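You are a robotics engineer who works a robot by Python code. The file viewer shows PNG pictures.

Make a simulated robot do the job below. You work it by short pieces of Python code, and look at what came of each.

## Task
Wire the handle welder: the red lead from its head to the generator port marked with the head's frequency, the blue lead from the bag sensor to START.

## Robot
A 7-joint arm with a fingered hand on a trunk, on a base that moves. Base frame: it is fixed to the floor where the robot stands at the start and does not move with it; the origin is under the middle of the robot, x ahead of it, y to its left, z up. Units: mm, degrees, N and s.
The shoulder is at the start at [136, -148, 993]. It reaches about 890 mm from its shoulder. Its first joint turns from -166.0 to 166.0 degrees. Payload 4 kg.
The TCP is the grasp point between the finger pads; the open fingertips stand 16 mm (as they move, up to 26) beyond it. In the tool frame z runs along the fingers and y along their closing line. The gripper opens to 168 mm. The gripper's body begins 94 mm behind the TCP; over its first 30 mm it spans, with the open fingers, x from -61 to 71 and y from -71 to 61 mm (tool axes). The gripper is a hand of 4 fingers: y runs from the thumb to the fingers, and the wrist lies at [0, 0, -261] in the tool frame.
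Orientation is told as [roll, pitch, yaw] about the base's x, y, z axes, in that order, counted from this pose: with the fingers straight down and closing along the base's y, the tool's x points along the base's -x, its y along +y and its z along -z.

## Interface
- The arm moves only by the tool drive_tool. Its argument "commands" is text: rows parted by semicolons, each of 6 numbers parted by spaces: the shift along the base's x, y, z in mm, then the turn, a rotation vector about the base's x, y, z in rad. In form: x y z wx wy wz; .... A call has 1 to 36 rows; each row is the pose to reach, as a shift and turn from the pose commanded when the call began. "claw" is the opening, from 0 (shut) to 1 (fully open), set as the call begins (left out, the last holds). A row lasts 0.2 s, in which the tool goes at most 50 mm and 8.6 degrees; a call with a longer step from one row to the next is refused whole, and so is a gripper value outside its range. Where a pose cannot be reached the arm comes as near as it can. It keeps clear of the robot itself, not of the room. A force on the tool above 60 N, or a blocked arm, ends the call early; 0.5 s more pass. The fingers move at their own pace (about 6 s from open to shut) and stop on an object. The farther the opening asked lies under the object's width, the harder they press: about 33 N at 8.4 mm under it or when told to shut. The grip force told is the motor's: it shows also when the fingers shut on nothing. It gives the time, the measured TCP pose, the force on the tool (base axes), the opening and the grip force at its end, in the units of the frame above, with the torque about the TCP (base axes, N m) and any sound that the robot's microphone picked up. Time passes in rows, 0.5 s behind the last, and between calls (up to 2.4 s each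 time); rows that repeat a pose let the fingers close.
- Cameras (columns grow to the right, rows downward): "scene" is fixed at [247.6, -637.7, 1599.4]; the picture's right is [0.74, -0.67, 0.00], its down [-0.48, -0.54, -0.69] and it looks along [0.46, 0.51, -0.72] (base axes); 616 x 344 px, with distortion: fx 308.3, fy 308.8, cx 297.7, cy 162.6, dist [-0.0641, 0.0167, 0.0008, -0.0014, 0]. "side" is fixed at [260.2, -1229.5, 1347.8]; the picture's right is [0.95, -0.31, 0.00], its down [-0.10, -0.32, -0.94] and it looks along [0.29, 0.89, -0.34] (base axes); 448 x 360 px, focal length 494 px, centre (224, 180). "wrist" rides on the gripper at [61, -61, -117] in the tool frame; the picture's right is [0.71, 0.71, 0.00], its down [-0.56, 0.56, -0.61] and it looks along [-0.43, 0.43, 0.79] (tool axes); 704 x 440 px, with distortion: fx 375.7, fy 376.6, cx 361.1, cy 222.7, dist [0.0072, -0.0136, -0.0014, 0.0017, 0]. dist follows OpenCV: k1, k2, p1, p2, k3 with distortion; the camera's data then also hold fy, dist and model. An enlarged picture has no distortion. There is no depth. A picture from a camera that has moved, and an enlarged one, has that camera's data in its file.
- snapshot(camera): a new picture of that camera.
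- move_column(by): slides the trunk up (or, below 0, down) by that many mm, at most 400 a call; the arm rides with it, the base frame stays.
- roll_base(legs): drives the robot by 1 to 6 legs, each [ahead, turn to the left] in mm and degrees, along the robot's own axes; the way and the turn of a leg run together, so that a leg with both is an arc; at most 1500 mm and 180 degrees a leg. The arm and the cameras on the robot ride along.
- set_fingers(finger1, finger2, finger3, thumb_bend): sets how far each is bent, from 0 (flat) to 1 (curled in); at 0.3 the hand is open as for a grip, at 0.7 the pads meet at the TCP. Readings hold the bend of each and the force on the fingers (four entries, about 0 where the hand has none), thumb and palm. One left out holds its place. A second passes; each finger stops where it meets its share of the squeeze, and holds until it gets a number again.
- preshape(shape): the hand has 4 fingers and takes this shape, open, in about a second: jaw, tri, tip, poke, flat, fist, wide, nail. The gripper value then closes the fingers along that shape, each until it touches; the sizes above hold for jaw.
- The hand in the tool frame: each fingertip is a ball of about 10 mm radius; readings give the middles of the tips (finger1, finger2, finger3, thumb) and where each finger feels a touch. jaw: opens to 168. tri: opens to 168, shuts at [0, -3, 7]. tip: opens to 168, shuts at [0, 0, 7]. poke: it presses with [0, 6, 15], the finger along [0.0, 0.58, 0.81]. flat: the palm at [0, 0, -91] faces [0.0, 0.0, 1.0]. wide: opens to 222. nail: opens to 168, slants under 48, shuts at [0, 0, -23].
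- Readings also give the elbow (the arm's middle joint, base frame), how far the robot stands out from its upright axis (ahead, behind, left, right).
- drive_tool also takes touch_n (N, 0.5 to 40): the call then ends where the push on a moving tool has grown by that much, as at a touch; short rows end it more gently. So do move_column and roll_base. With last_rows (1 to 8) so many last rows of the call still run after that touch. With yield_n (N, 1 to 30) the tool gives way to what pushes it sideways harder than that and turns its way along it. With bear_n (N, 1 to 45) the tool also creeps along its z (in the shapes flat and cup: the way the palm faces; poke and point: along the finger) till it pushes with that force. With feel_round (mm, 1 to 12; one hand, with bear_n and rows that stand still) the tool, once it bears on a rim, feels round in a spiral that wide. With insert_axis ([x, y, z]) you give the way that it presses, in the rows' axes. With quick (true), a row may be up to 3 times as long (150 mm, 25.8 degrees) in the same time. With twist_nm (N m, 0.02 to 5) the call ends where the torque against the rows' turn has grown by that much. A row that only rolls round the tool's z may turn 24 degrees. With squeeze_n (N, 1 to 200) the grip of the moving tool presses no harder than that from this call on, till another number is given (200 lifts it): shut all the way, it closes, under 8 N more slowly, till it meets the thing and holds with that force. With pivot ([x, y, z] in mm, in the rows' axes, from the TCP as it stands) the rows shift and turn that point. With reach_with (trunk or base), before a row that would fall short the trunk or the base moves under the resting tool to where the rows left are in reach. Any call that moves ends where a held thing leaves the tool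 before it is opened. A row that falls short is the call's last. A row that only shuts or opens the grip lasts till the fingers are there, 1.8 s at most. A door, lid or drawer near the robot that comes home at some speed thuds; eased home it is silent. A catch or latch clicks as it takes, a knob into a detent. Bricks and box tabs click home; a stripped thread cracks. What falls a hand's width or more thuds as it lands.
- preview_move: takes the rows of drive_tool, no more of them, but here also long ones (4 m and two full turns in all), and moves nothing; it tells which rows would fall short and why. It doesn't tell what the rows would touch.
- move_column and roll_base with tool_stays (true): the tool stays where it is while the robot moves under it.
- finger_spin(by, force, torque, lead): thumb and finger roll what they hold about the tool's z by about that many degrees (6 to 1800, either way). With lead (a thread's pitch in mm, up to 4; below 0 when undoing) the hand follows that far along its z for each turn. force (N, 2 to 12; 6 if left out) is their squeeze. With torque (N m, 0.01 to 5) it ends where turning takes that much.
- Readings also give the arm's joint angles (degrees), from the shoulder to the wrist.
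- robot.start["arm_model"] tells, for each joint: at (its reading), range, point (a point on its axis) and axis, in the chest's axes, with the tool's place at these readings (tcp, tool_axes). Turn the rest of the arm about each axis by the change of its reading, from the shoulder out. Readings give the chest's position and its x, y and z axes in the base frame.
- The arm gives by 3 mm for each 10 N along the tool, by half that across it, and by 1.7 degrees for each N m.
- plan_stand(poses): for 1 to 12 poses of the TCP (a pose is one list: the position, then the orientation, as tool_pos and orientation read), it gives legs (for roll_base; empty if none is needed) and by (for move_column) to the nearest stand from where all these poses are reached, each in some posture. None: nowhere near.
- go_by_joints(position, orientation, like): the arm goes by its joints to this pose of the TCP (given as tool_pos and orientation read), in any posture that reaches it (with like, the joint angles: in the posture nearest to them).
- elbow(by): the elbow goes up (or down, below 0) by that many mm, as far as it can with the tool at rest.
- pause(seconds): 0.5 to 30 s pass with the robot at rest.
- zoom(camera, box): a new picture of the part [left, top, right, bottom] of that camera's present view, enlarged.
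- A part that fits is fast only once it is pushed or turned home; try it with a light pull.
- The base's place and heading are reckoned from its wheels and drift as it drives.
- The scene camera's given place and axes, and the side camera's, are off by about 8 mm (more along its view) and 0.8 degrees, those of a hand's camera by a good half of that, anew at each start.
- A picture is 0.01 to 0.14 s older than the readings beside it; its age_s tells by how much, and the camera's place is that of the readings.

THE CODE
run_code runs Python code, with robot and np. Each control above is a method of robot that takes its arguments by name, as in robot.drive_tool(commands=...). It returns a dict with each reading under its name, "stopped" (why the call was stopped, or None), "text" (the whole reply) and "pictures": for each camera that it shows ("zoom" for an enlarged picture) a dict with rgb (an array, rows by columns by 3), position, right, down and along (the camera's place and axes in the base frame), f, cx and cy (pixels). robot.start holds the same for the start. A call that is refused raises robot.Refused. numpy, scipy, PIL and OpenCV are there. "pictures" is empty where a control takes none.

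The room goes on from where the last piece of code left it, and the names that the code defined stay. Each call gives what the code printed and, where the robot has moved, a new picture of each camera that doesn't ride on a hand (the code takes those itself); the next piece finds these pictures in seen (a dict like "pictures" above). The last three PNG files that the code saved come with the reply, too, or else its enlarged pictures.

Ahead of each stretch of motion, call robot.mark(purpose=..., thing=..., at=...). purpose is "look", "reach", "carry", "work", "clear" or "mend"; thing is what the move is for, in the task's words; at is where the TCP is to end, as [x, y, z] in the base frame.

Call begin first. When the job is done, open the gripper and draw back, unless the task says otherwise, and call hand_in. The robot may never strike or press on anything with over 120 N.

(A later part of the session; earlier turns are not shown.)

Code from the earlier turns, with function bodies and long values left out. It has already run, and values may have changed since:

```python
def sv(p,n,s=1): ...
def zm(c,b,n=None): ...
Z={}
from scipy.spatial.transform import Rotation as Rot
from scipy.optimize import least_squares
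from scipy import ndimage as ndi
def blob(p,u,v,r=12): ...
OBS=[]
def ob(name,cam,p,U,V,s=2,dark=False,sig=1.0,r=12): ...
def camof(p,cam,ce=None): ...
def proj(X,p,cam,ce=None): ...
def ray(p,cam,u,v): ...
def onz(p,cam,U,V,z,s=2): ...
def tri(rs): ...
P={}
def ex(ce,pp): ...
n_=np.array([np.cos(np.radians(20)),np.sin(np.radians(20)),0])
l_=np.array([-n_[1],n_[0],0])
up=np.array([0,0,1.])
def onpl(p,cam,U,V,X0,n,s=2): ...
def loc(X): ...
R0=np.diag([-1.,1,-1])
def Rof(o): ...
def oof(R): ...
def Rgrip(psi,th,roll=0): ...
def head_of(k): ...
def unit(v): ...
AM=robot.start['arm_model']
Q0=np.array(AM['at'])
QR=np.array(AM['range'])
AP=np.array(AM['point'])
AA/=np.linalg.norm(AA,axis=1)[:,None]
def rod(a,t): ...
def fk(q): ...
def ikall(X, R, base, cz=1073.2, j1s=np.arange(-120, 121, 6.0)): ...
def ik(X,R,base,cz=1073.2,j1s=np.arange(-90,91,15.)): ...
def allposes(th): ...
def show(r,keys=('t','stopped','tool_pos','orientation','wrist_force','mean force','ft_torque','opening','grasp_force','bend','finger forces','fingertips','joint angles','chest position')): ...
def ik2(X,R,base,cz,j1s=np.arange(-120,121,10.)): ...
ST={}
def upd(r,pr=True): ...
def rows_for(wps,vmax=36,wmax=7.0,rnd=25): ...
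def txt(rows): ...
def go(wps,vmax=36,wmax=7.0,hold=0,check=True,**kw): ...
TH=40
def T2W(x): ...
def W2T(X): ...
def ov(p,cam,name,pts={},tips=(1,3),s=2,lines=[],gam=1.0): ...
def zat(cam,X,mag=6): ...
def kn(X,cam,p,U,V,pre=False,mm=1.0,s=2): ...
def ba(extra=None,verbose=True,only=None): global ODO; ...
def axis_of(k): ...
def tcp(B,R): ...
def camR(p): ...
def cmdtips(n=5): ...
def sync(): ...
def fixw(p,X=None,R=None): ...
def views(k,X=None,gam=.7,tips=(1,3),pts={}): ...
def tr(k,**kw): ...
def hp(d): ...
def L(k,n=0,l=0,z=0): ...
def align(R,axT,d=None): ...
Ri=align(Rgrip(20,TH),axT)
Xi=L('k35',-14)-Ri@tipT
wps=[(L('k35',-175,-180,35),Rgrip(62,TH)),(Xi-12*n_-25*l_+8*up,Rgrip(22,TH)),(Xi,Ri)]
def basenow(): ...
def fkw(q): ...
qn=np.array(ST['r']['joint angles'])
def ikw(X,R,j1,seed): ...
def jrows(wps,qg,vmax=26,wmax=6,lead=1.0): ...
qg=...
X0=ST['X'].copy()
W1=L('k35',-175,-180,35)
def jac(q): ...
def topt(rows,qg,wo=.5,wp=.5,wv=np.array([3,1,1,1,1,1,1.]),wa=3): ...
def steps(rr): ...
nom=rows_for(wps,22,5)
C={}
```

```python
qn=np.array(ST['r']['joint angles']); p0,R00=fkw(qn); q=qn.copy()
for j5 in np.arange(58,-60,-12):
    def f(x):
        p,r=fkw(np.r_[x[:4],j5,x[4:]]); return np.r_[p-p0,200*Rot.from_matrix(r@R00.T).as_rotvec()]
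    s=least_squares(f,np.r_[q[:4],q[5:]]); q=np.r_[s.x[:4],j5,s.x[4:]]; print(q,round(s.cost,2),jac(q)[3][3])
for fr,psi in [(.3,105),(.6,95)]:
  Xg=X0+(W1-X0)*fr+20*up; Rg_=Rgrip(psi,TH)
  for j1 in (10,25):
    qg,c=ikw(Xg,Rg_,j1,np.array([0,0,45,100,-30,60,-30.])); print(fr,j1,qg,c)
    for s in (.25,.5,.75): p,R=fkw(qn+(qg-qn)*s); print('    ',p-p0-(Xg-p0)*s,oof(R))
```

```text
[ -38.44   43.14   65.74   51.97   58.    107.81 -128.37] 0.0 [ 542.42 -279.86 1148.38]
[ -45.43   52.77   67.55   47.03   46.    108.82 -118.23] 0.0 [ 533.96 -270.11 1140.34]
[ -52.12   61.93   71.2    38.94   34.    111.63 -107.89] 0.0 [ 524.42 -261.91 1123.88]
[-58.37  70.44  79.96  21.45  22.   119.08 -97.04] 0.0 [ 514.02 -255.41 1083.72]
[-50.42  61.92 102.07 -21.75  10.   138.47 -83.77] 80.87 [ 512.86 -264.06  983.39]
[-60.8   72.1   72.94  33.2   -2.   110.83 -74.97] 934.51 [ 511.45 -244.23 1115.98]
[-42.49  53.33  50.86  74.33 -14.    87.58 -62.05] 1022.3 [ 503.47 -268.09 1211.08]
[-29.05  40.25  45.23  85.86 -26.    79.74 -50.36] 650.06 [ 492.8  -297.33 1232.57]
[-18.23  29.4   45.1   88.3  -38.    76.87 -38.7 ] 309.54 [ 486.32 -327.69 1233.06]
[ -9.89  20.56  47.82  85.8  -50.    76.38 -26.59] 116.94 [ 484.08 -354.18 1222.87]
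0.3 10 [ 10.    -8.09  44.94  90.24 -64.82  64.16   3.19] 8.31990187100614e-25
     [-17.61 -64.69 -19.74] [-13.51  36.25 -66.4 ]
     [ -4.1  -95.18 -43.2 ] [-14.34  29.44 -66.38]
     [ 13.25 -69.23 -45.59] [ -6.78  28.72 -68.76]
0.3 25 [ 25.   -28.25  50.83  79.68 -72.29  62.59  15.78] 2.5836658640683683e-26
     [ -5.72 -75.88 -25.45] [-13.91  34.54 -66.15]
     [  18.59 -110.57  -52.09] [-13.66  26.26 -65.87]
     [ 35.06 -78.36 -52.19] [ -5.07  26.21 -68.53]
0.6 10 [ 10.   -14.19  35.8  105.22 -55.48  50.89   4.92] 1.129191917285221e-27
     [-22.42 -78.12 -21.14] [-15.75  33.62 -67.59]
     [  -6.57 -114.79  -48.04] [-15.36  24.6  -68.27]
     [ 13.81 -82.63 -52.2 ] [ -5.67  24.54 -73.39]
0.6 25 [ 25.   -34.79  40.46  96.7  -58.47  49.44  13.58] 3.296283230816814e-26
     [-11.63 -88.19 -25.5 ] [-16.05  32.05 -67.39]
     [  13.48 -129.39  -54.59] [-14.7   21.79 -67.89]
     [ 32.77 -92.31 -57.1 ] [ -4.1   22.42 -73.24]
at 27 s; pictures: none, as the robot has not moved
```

```python
def handpts():
    ft=np.array(ST['r']['fingertips']); S=[]
    def seg(a,b,r,n=6):
        for s in np.linspace(0,1,n): S.append(np.r_[np.array(a)*(1-s)+np.array(b)*s,r])
    seg(ft[0],[47,0,-95],11.5,10); seg(ft[1],[0,55,-42],11.5); seg([0,55,-42],[0,47,-95],12); seg(ft[3],[0,-55,-42],11.5); seg([0,-55,-42],[0,-47,-95],12)
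    seg(ft[2],[-39,0,-42],11.5); seg([-39,0,-42],[-47,0,-95],12)
    for x,y in [(47,0),(-47,0),(0,47),(0,-47)]: S.append([x,y,-105,17])
    S.append([70,-70,-130,20]); seg([0,0,-130],[0,0,-261],48,4)
    return np.array(S)
BOX={'table':([-370,-1500,-100],[400,320,-40.5]),'paper':([-215,-360,-100],[-15,-110,-28]),'gen':([0,-175,-50],[200,101,71]),'weld':([0,154,-50],[200,289,51]),
 'anvil':([50,201,0],[91,241,72]),'horn':([63,214,80],[78,228,170]),'horn2':([47,197,150],[94,245,315]),'block':([34,190,210],[195,252,265]),'sens':([40,-341,-50],[190,-249,51]),'lamp':([95,-310,0],[130,-280,70])}
def clear(X,R):
    S=handpts(); W=X+S[:,:3]@R.T-P['k35']; W=np.stack([W@n_,W@l_,W[:,2]],1)
    return {k:float((np.linalg.norm(np.maximum(0,np.maximum(np.array(lo)-W,W-np.array(hi))),axis=1)-S[:,3]).min()) for k,(lo,hi) in BOX.items()}
def clearrows(rr):
    cs=[clear(ST['X']+r[:3],Rot.from_rotvec(r[3:]).as_matrix()@ST['R']) for r in rr]
    return {k:round(min(c[k] for c in cs)) for k in BOX if min(c[k] for c in cs)<60}
M1=L('k35',-130,-140,45)
nom=rows_for([(X0+(M1-X0)*.4+25*up,Rgrip(95,TH)),(M1,Rgrip(50,TH))],16,4)
qg,c=ikw(M1,Rgrip(50,TH),-20,np.array([0,-30,40,110,-20,20,50.]))
for wo,w1 in [(1.2,1),(.8,1),(.8,3),(.5,1),(.5,3)]:
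    rr,Q=topt(nom,qg,wo=wo,wv=np.array([w1,1,1,1,1,1,1.])); C[wo,w1]=rr,Q
    dev=max(np.degrees((Rot.from_rotvec(b[3:])*Rot.from_rotvec(a[3:]).inv()).magnitude()) for a,b in zip(rr,nom))
    print(wo,w1,len(rr),np.array(steps(rr)),round(dev),Q[-1],clearrows(rr),robot.preview_move(commands=txt(rr))['text'].split('\n')[0][:190])
```

```text
1.2 1 21 [18.66  8.56] 24 [-65.    74.81  22.29 129.44 -44.4   24.5   15.36] {'table': 48, 'paper': 46} every row is in reach
0.8 1 21 [15.46  8.29] 27 [-75.89  86.74  26.9  121.23 -45.89  27.68  17.52] {'table': 46, 'paper': 53} every row is in reach
0.8 3 21 [16.97  8.63] 29 [-51.92  57.81  17.73 137.17 -42.89  19.77  15.79] {'table': 47, 'paper': 52} every row is in reach
0.5 1 21 [15.23  7.94] 31 [-78.64  89.51  28.19 118.91 -46.34  28.43  18.37] {'table': 46, 'paper': 51} every row is in reach
0.5 3 21 [14.73  8.35] 32 [-55.97  62.8   19.29 134.5  -43.41  21.17  15.99] {'table': 46, 'paper': 51} every row is in reach
at 27 s; pictures: scene, side
```

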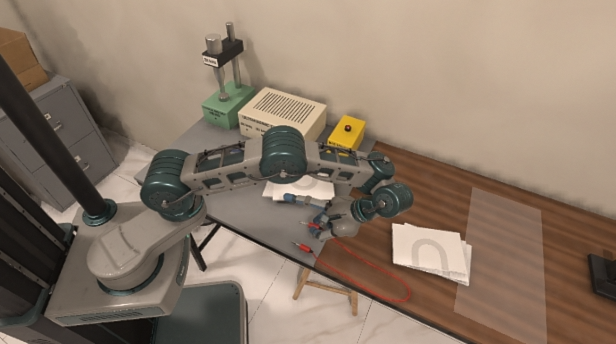

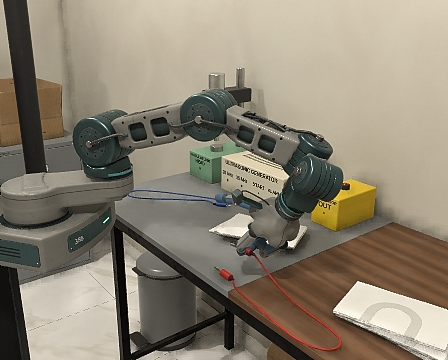

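```python
nom=rows_for([(X0+(M1-X0)*.4+25*up,Rgrip(95,TH)),(M1-8*up,Rgrip(48,TH)),(Xi-10*n_-25*l_+8*up,Rgrip(22,TH)),(Xi,Ri)],16,4)
qg,c=ikw(Xi,Ri,-110,np.array([0,60,30,120,-30,0,80.])); print(qg,c)
for wo,w1 in [(1.0,1),(.8,1),(.8,.5),(.5,1)]:
    rr,Q=topt(nom,qg,wo=wo,wv=np.array([w1,1,1,1,1,1,1.])); C[wo,w1]=rr,Q
    dev=max(np.degrees((Rot.from_rotvec(b[3:])*Rot.from_rotvec(a[3:]).inv()).magnitude()) for a,b in zip(rr,nom))
    print(wo,w1,len(rr),np.array(steps(rr)),round(dev),Q[-1],clearrows(rr),robot.preview_move(commands=txt(rr))['text'].split('\n')[0][:190])
```

```text
[-110.     80.17   26.3   127.22  -14.63   -9.85   68.95] 8.215785414957093e-26
1.0 1 31 [17.07  8.65] 26 [-107.54   77.98   25.31  128.84  -14.79  -10.25   68.43] {'table': 33, 'paper': 39, 'gen': 17} would fall short: row 30 (row 30: the arm would meet the robot's body; short by 8.0 mm and 1.0 degrees; another posture of the arm reaches the last pose; with reach_with the robot looks for 
0.8 1 31 [16.    8.53] 28 [-107.82   78.26   25.43  128.61  -14.8   -10.15   68.45] {'table': 33, 'paper': 39, 'gen': 17} would fall short: row 30 (row 30: the arm would meet the robot's body; short by 7.0 mm and 1.0 degrees; another posture of the arm reaches the last pose; with reach_with the robot looks for 
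0.8 0.5 31 [16.05  8.41] 27 [-127.31   97.83   33.05  113.88  -14.63   -3.26   70.25] {'table': 33, 'paper': 39, 'gen': 17} would fall short: row 30 (row 30: the arm would meet the robot's body; short by 9.0 mm and 1.0 degrees; another posture of the arm reaches the last pose; with reach_with the robot looks for 
0.5 1 31 [15.96  7.97] 32 [-108.68   79.15   25.79  127.92  -14.86   -9.82   68.49] {'table': 33, 'paper': 38, 'gen': 17} would fall short: row 31 (row 31: the arm would meet the robot's body; short by 6.0 mm and 1.0 degrees; another posture of the arm reaches the last pose; with reach_with the robot looks for
at 27 s; pictures: scene, side
```

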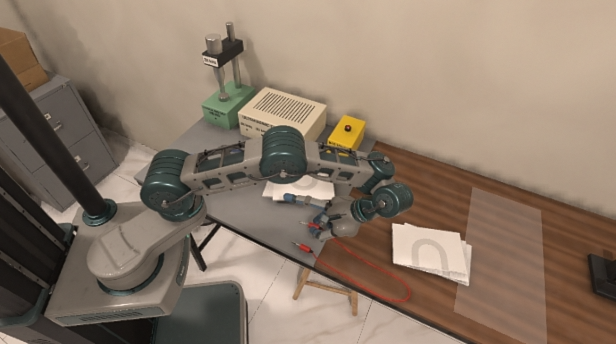

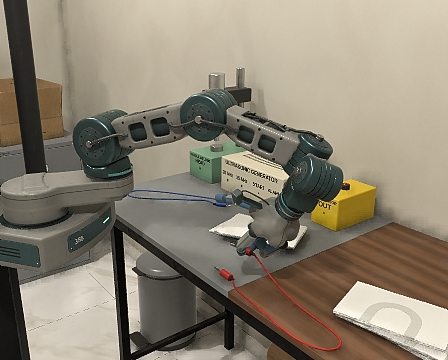

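```python
M1=L('k35',-95,-95,32)
nom=rows_for([(X0+(M1-X0)*.35+28*up,Rgrip(95,TH)),(M1,Rgrip(32,TH))],17,4.3)
qg,c=ikw(M1,Rgrip(32,TH),-40,np.array([0,0,30,120,-20,0,70.]))
rr,Q=topt(nom,qg,wo=.7,wv=np.array([3,1,1,1,1,1,1.])); pv=robot.preview_move(commands=txt(rr))['text'].split('\n')[0]
print(len(rr),steps(rr),Q[-1],clearrows(rr),pv)
def resamp(rr,N):
    r0=np.vstack([np.zeros(6),rr]); s=np.linspace(0,len(rr),N+1)[1:]; return np.stack([np.interp(s,np.arange(len(r0)),r0[:,j]) for j in range(6)],1)
if steps(rr)[1]>8.3: rr=resamp(rr,int(np.ceil(len(rr)*steps(rr)[1]/8.2))); pv=robot.preview_move(commands=txt(rr))['text'].split('\n')[0]; print(len(rr),pv)
if pv.startswith('every'):
    upd(robot.drive_tool(commands=txt(rr))); print(sync(),ST['r']['elbow']); views('10',pts={k:P[k] for k in ('k35','start')})
```

```text
24 (np.float64(16.872685456500175), np.float64(8.900526915091518)) [-68.23  61.79  16.69 141.62 -34.1   -0.33  35.69] {'table': 46, 'paper': 42, 'gen': 40} every row is in reach
27 every row is in reach
t: 33.2 | tool_pos: [695.2, -28.7, 872.2] | orientation: [-0.2, 39.7, -147.8] | wrist_force: [0.0, -0.2, 0.3] | ft_torque: [-0.02, 0.02, -0.03] | opening: 110.9 | grasp_force: 1.9 | bend: [0.06, 0.65, 1.0, 0.7] | finger forces: [0.0, 2.5, 0.0, 0.1, 2.3, 0.0] | fingertips: [[124.1, 0.0, -12.9], [-0.2, 17.4, 8.7], [24.0, 0.2, -52.6], [0.2, -10.5, 7.6]] | touch: [-, [-1.6, 10.4, 9.9], -, [-1.8, -3.9, 10.4]] | joint angles: [-86.2, 83.6, 23.1, 129.8, -35.8, 6.3, 35.9] | joints allow a turn about the tool's z of: [130.0, -200.0] | robot x, y, heading: [132.4, -90.2, -35.1] | chest position: [131.6, -90.9, 1072.7]
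[695.07 -29.16 872.74] [399.5, -72.4, 1298.0]
at 33 s; pictures: scene, side, a.png, b.png, c.png
```

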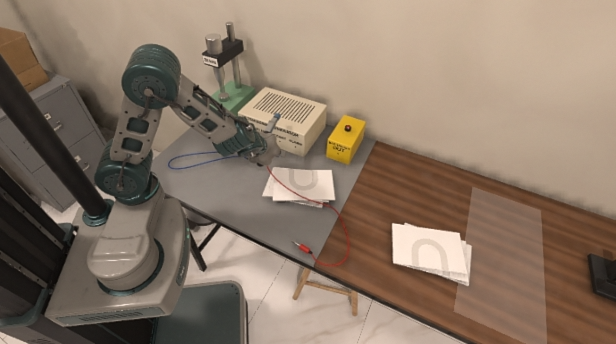

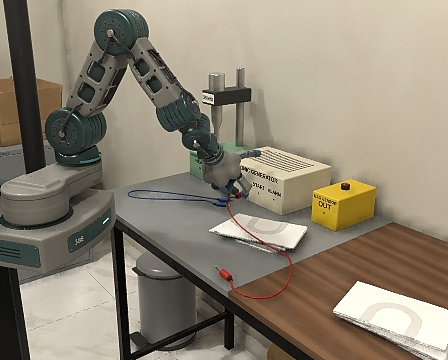

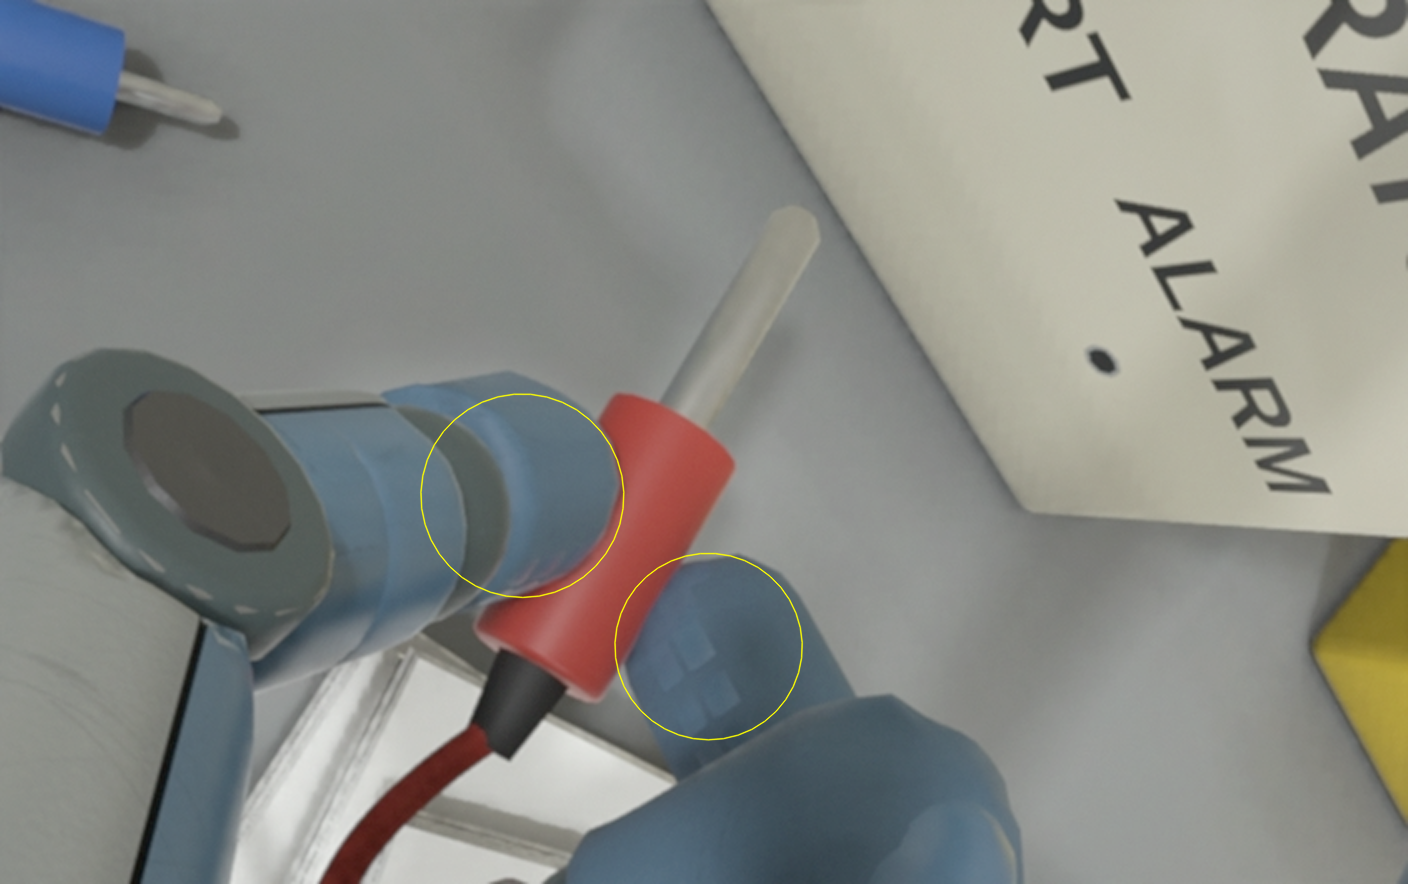

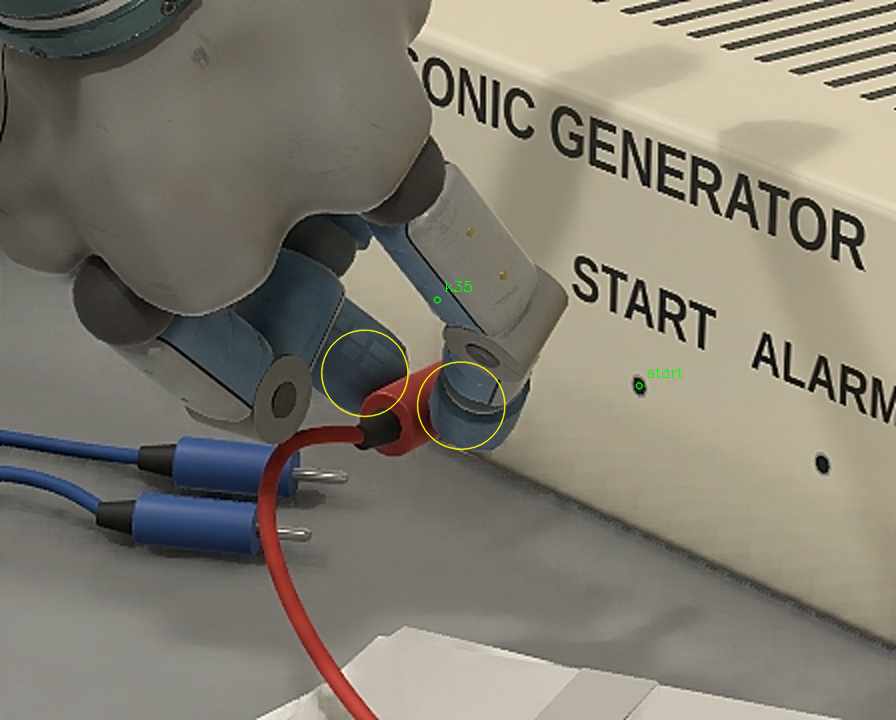

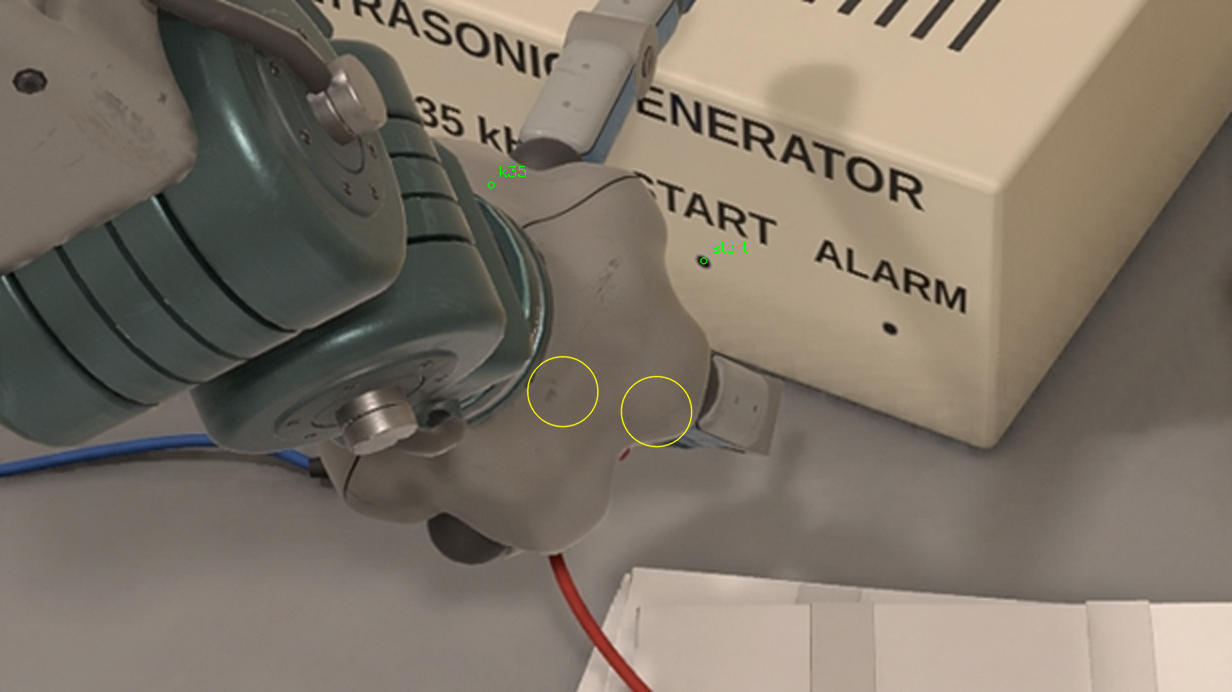

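```python
def wz(X,mag=4):
    p=fixw(robot.snapshot(camera='wrist')['pictures']['wrist']); u,v=proj(X,p,'wrist'); w_,h_=704/mag,440/mag
    l=int(np.clip(u-w_/2,0,704-w_)); t=int(np.clip(v-h_/2,0,440-h_)); q=fixw(zm('wrist',[l,t,l+int(w_),t+int(h_)])); q['X']=ST['X'].copy(); q['R']=ST['R'].copy(); return q
def findport(k,r=40):
    q=wz(P[k]); u,v=proj(P[k],q,'wrist'); g=ndi.gaussian_filter(np.asarray(q['rgb']).astype(float).max(2),4)
    x0,y0=max(0,int(u)-r),max(0,int(v)-r); s=g[y0:int(v)+r,x0:int(u)+r]; j,i=np.unravel_index(s.argmin(),s.shape); uv=blob(q,i+x0,j+y0,r)
    c,d=ray(q,'wrist',*uv); X=c+d*((P[k]-c)@n_)/(d@n_)-P[k]; print(k,np.array([u,v]),np.array(uv),'on face l,z',round(X@l_,2),round(X[2],2),'perp',round(np.linalg.norm(np.cross(P[k]-c,d)),2)); return q,uv
wf=fixw(robot.snapshot(camera='wrist')['pictures']['wrist']); ov(wf,'wrist','a.png',{k:P[k] for k in P if k[0]!='r'})
F={}
for k in ('alarm','start'): F[k,10]=findport(k)
wps=[(Xi-8*n_-25*l_+8*up,Rgrip(21,TH)),(Xi,Ri)]
for w_ in (wps,wps+[(Xi+46*n_,Ri)]):
    rr=rows_for(w_,16,4); print(len(rr),clearrows(rr),robot.preview_move(commands=txt(rr))['text'].split('\n')[0][:250])
```

```text
alarm [353.64 224.02] [334.03 224.2 ] on face l,z 0.13 -3.63 perp 2.67
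start [352.98 222.15] [333.06 229.7 ] on face l,z 0.09 -3.96 perp 2.59
9 {'table': 33, 'paper': 41, 'gen': 17} every row is in reach
12 {'table': 33, 'paper': 41, 'gen': 2} every row is in reach
at 33 s; pictures: scene, side, a.png
```

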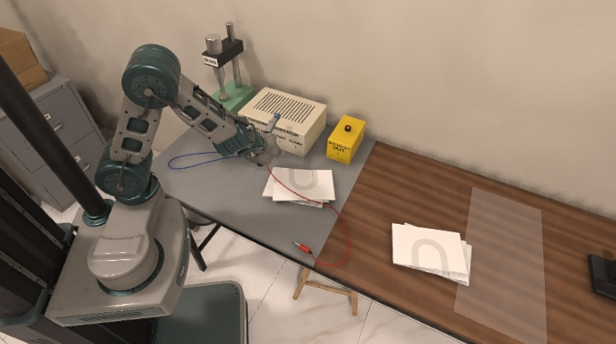

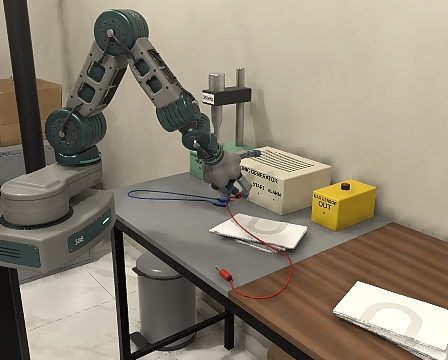

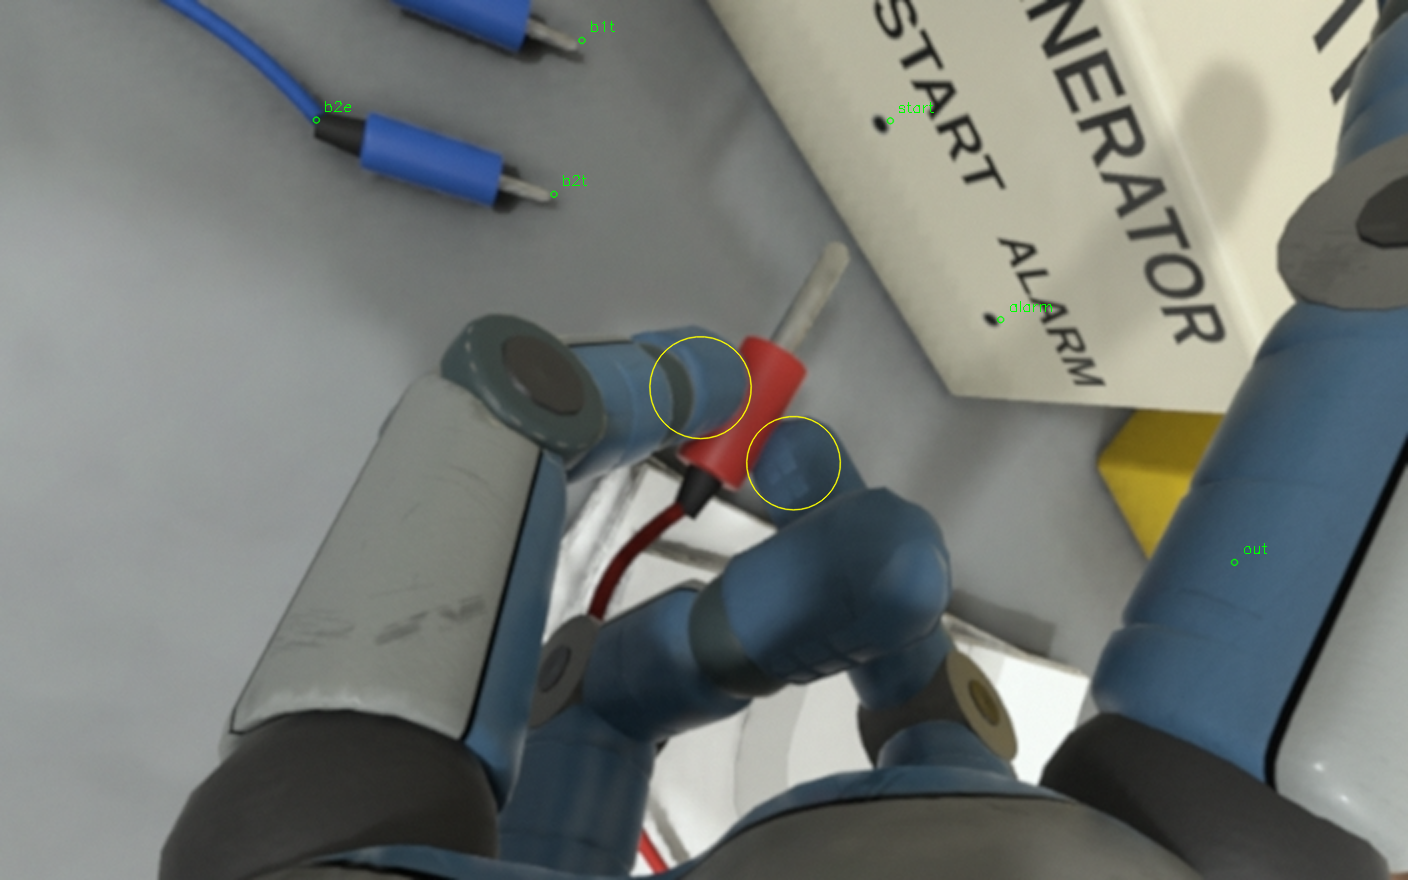

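```python
r=go(wps,16,4)
if r:
    print(sync()); views('11',pts={k:P[k] for k in ('k35','start')})
    for k in ('k35','start'): F[k,11]=findport(k)
    ov(F['k35',11][0],'wrist','c.png',tips=())
```

```text
t: 35.1 | tool_pos: [691.0, 49.7, 859.9] | orientation: [-0.4, 40.0, -159.1] | wrist_force: [-0.9, -0.7, 0.1] | ft_torque: [-0.02, 0.0, -0.03] | opening: 110.9 | grasp_force: 2.5 | bend: [0.06, 0.65, 1.0, 0.7] | finger forces: [0.0, 2.4, 0.1, 0.1, 2.3, 0.1] | fingertips: [[124.1, 0.0, -12.9], [-0.2, 17.4, 8.7], [24.0, 0.2, -52.6], [0.2, -10.5, 7.6]] | touch: [-, [-2.3, 9.7, 9.8], -, [-1.6, -3.6, 9.7]] | joint angles: [-101.4, 79.3, 23.7, 131.7, -21.8, -9.3, 58.9] | joints allow a turn about the tool's z of: [110.0, -170.0] | robot x, y, heading: [132.4, -90.2, -35.1] | chest position: [131.9, -93.3, 1074.2] | stops so far: 1 | stopped in row 8: the arm was blocked (arm near the robot's body); the commanded pose is now the measured one
[690.57  47.09 858.99]
k35 [354.22 215.91] [340.02 222.42] on face l,z 0.1 -2.78 perp 1.68
start [354.15 222.96] [337.51 220.18] on face l,z 0.69 -2.38 perp 2.13
at 35 s; pictures: scene, side, a.png, b.png, c.png
```

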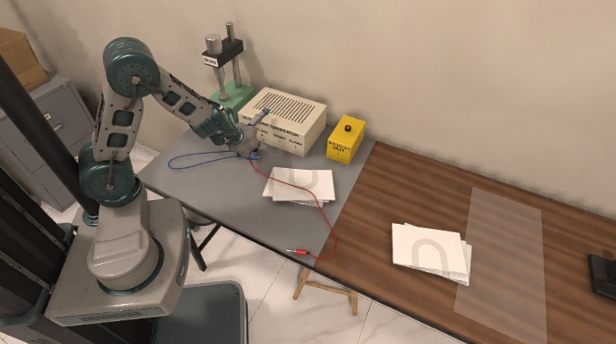

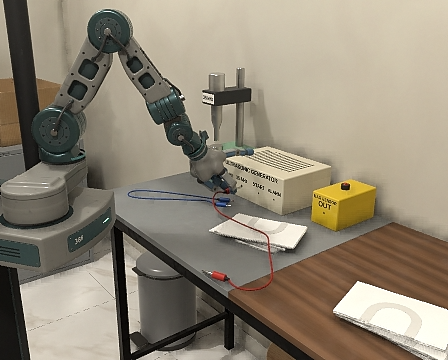

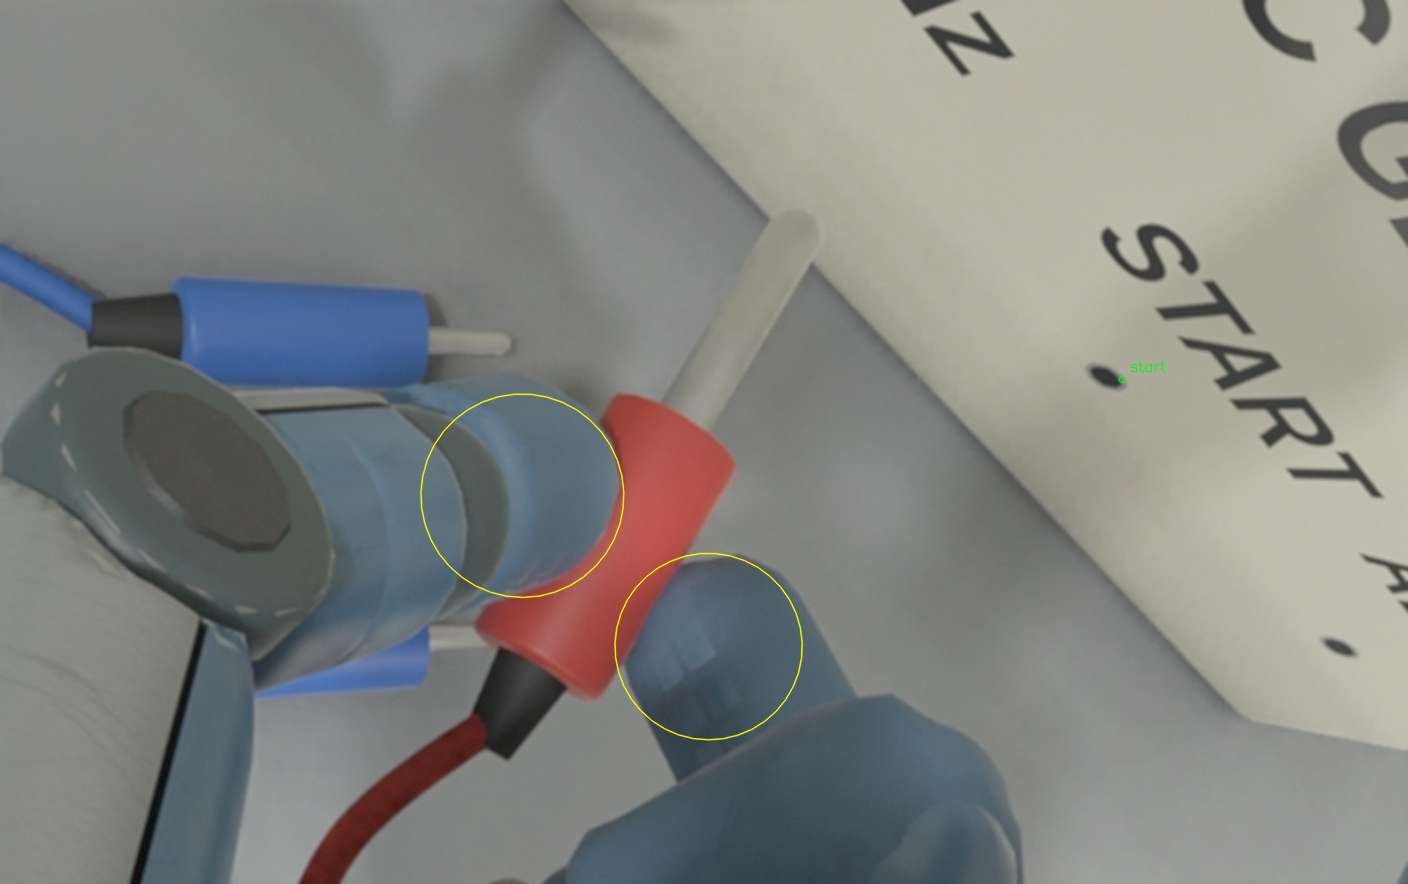

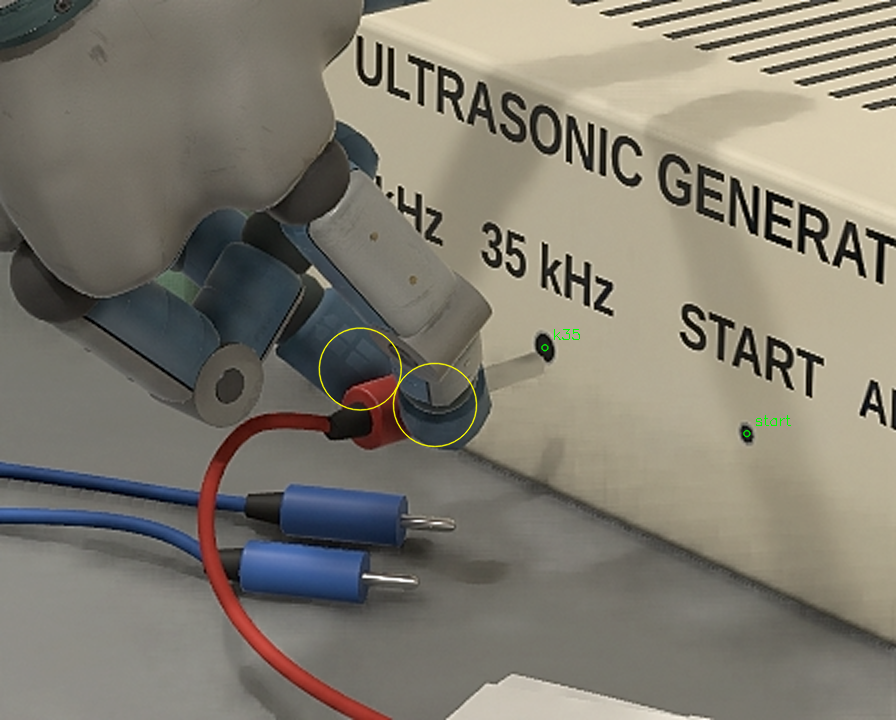

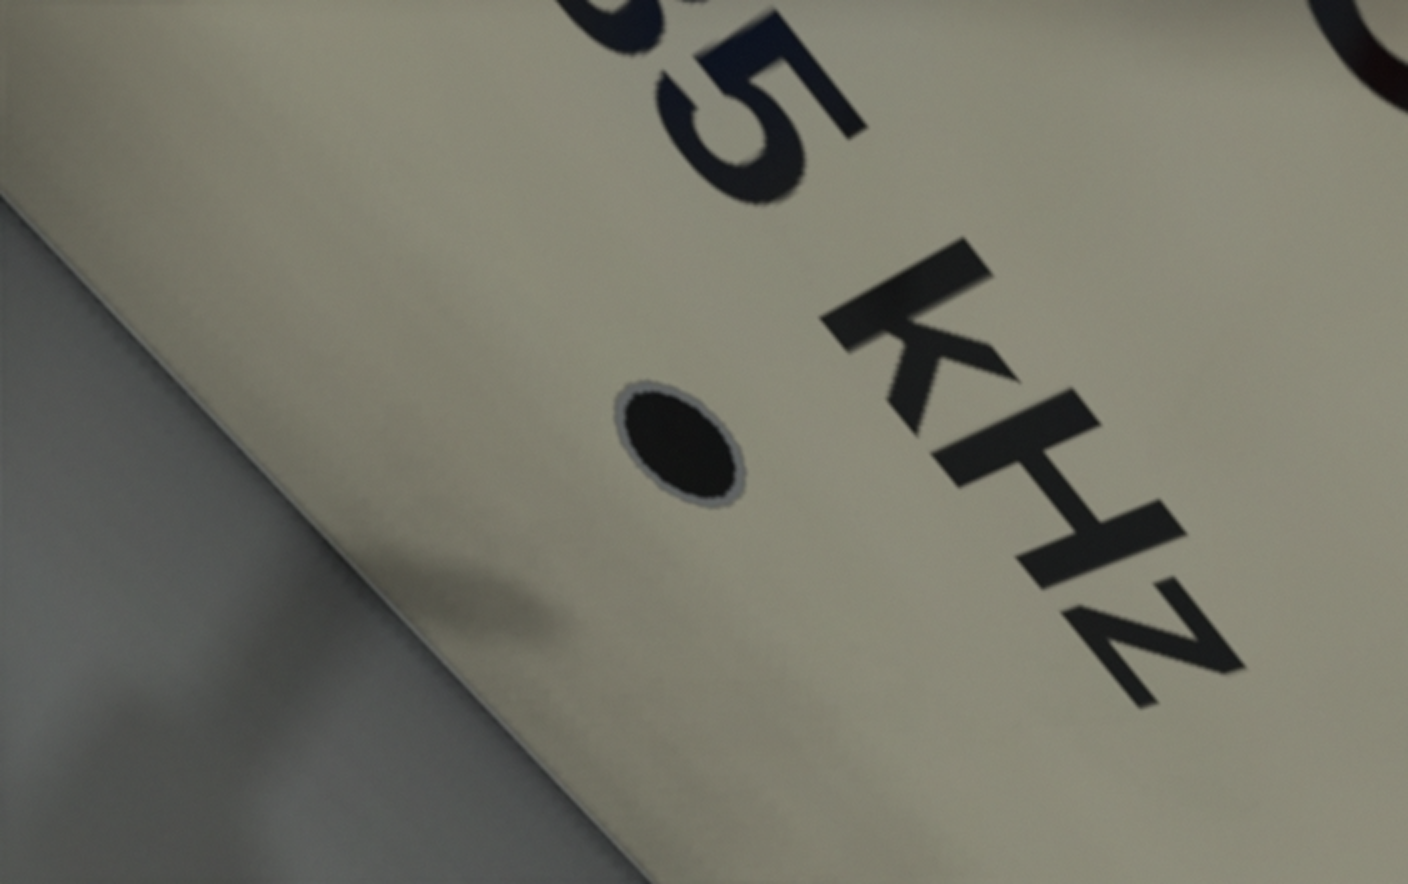

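```python
Z['r1s']=zat('scene',P['r1e']+[0,20,0],4); Z['r1d']=zat('side',P['r1e']+[0,20,0],4); sv(Z['r1s'],'a.png',2); sv(Z['r1d'],'b.png',2)
sv(zm('scene',[0,100,260,245]),'c.png',2)
qn=np.array(ST['r']['joint angles'])
for j1 in (-100,-90,-80,-70):
    for X in (ST['X'],Xi,Xi+44*n_):
        q,c=ikw(X,Ri,j1,qn); print(q,jac(q)[3][3][2].round(1))
```

```text
[-100.     74.47   22.13  133.14  -17.28  -10.47   64.7 ] 1303.7
[-100.     68.05   23.07  133.71  -13.55  -13.48   70.07] 1301.5
[-100.     64.4    28.31  123.35  -11.1    -9.17   74.46] 1288.2
[-90.    61.82  18.67 139.4  -15.9  -13.84  66.27] 1311.3
[-90.    54.54  19.91 139.58 -11.54 -16.84  72.75] 1308.6
[-90.    51.09  25.11 129.37  -9.14 -12.48  76.91] 1296.5
[-80.    47.11  15.62 144.61 -13.19 -17.04  70.13] 1317.2
[-80.    38.88  17.29 144.26  -8.03 -19.78  77.92] 1314.0
[-80.    36.16  22.55 134.1   -6.07 -15.22  81.2 ] 1302.7
[-70.    29.95  13.22 148.43  -8.73 -19.72  76.84] 1321.4
[-70.    20.92  15.48 147.4   -2.77 -21.81  85.86] 1317.5
[-70.    19.65  20.83 137.24  -1.86 -17.05  87.33] 1306.6
at 35 s; pictures: a.png, b.png, c.png
```

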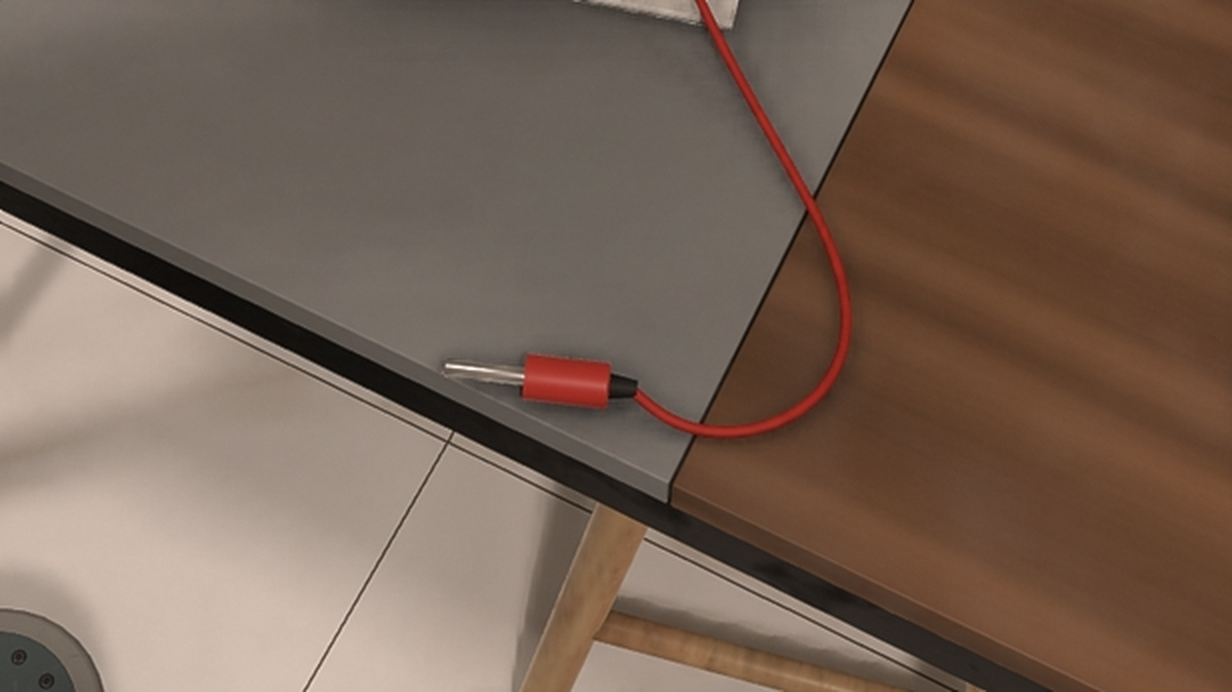

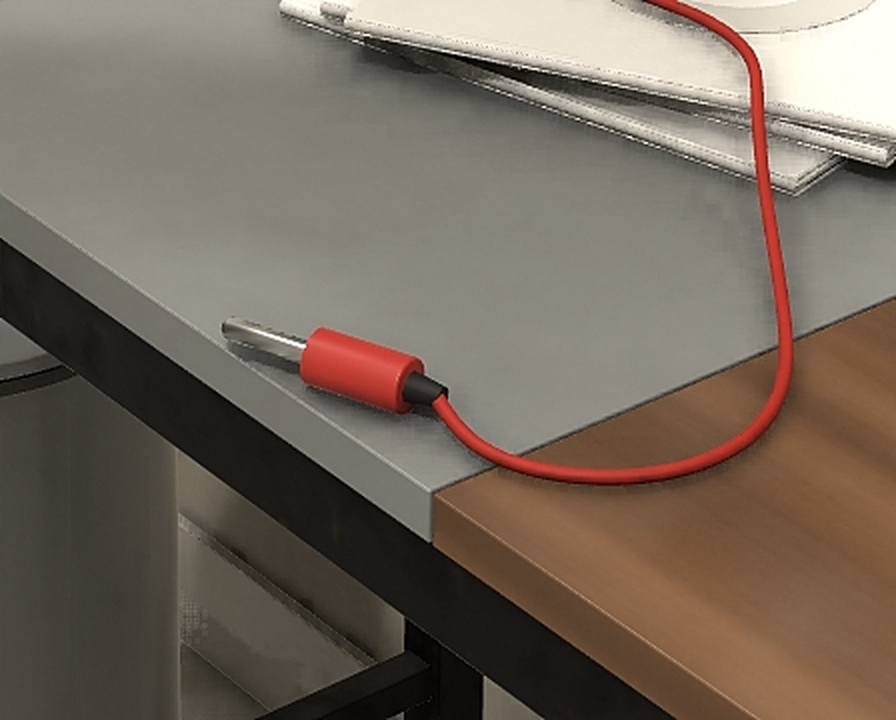

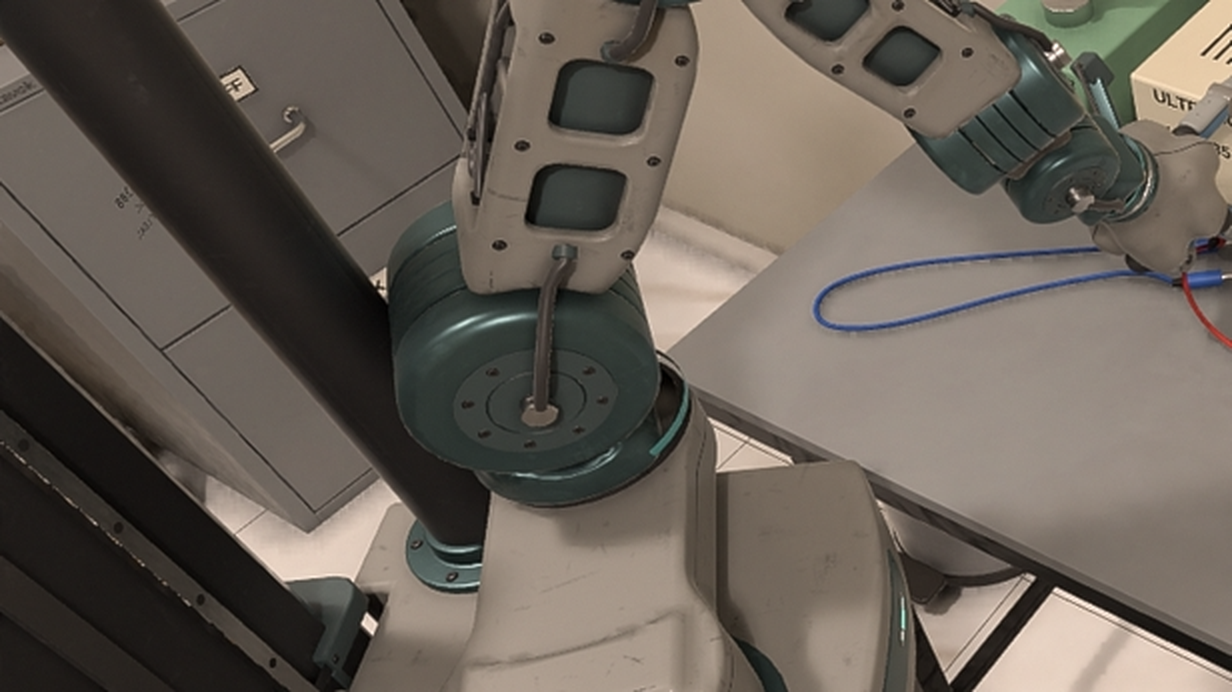

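```python
def trh(k,port,**kw):
    q,uv=F[port,int(k)]; so=[o for o in OBS if o[0]==port and o[1]=='side'][0]
    H,e=tri([ray(q,'wrist',*uv),ray(so[2],'side',so[3],so[4])]); print('hole',H,e,H-P[port]); return H
def lv(d): return np.array([d@n_,d@l_,d[2]])
H=trh('11','k35'); tp=tr('11',w=(806,215),d=(545,360)); en=tr('11',w=(491,741),d=(329,428)); print(hp(tp-en),lv(tp-H))
tipT=W2T(tp); axT=unit(W2T(tp)-W2T(en)); Ri=align(Rgrip(20,TH),axT); Xi=H-7*n_-Ri@tipT; print(Xi,oof(Ri))
upd(robot.elbow(by=9)); print(sync())
r=go([(Xi,Ri)],10,2)
if r:
    print(sync()); views('12',pts={k:P[k] for k in ('k35','start')})
    for k in ('k35','start'): F[k,12]=findport(k)
    ov(F['k35',12][0],'wrist','c.png',tips=(),gam=.7)
```

```text
hole [751.25  92.96 840.07] [0.82, 0.82] [-0.67  0.08 -0.53]
[740.51  64.55 847.61] [1.25, 1.25] tool [33.2   1.81 42.69] loc [-20.41 -22.72   7.02]
[676.95  37.51 847.37] [0.32, 0.32] tool [-19.83   4.08  -1.5 ] loc [-89.38 -26.38   6.77]
(np.float64(23.0429893325608), np.float64(0.20308760070458945), np.float64(69.07386312715767)) [-19.8  -23.03   7.54]
[693.89  75.85 851.61] [   0.     39.81 -161.88]
t: 35.9 | tool_pos: [691.1, 47.0, 858.3] | orientation: [-0.4, 40.0, -159.2] | wrist_force: [0.5, 0.0, -0.9] | ft_torque: [0.01, 0.03, 0.03] | opening: 110.9 | grasp_force: 2.2 | bend: [0.06, 0.65, 1.0, 0.7] | finger forces: [0.1, 2.5, 0.1, 0.0, 2.4, 0.0] | fingertips: [[124.1, 0.0, -12.9], [-0.2, 17.4, 8.7], [24.0, 0.2, -52.6], [0.2, -10.5, 7.6]] | touch: [-, [-1.4, 10.1, 10.0], -, [-2.3, -4.1, 10.0]] | joint angles: [-95.5, 72.5, 21.4, 135.7, -21.2, -11.2, 59.1] | robot x, y, heading: [132.4, -90.2, -35.1] | chest position: [132.2, -92.5, 1072.4] | stops so far: 1
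[690.56  47.12 858.99]
t: 37.1 | tool_pos: [693.4, 77.2, 851.4] | orientation: [-0.2, 39.7, -161.8] | wrist_force: [0.1, -0.2, 0.0] | ft_torque: [-0.02, -0.02, 0.03] | opening: 110.9 | grasp_force: 2.3 | bend: [0.06, 0.65, 1.0, 0.7] | finger forces: [0.1, 2.5, 0.1, 0.1, 2.3, 0.0] | fingertips: [[124.1, 0.0, -12.9], [-0.2, 17.4, 8.7], [24.0, 0.2, -52.6], [0.2, -10.5, 7.6]] | touch: [-, [-2.2, 10.2, 9.9], -, [-1.6, -4.3, 10.1]] | joint angles: [-100.0, 68.5, 23.5, 133.0, -14.3, -13.7, 69.4] | joints allow a turn about the tool's z of: [20.0, -250.0] | robot x, y, heading: [132.4, -90.2, -35.1] | chest position: [132.0, -92.4, 1072.4] | stops so far: 1
[693.83  75.73 851.69]
k35 [355.95 224.19] [337.31 223.62] on face l,z 0.71 -2.66 perp 2.05
start [353.01 222.65] [332.07 214.69] on face l,z 1.63 -2.32 perp 2.8
at 37 s; pictures: scene, side, a.png, b.png, c.png
```

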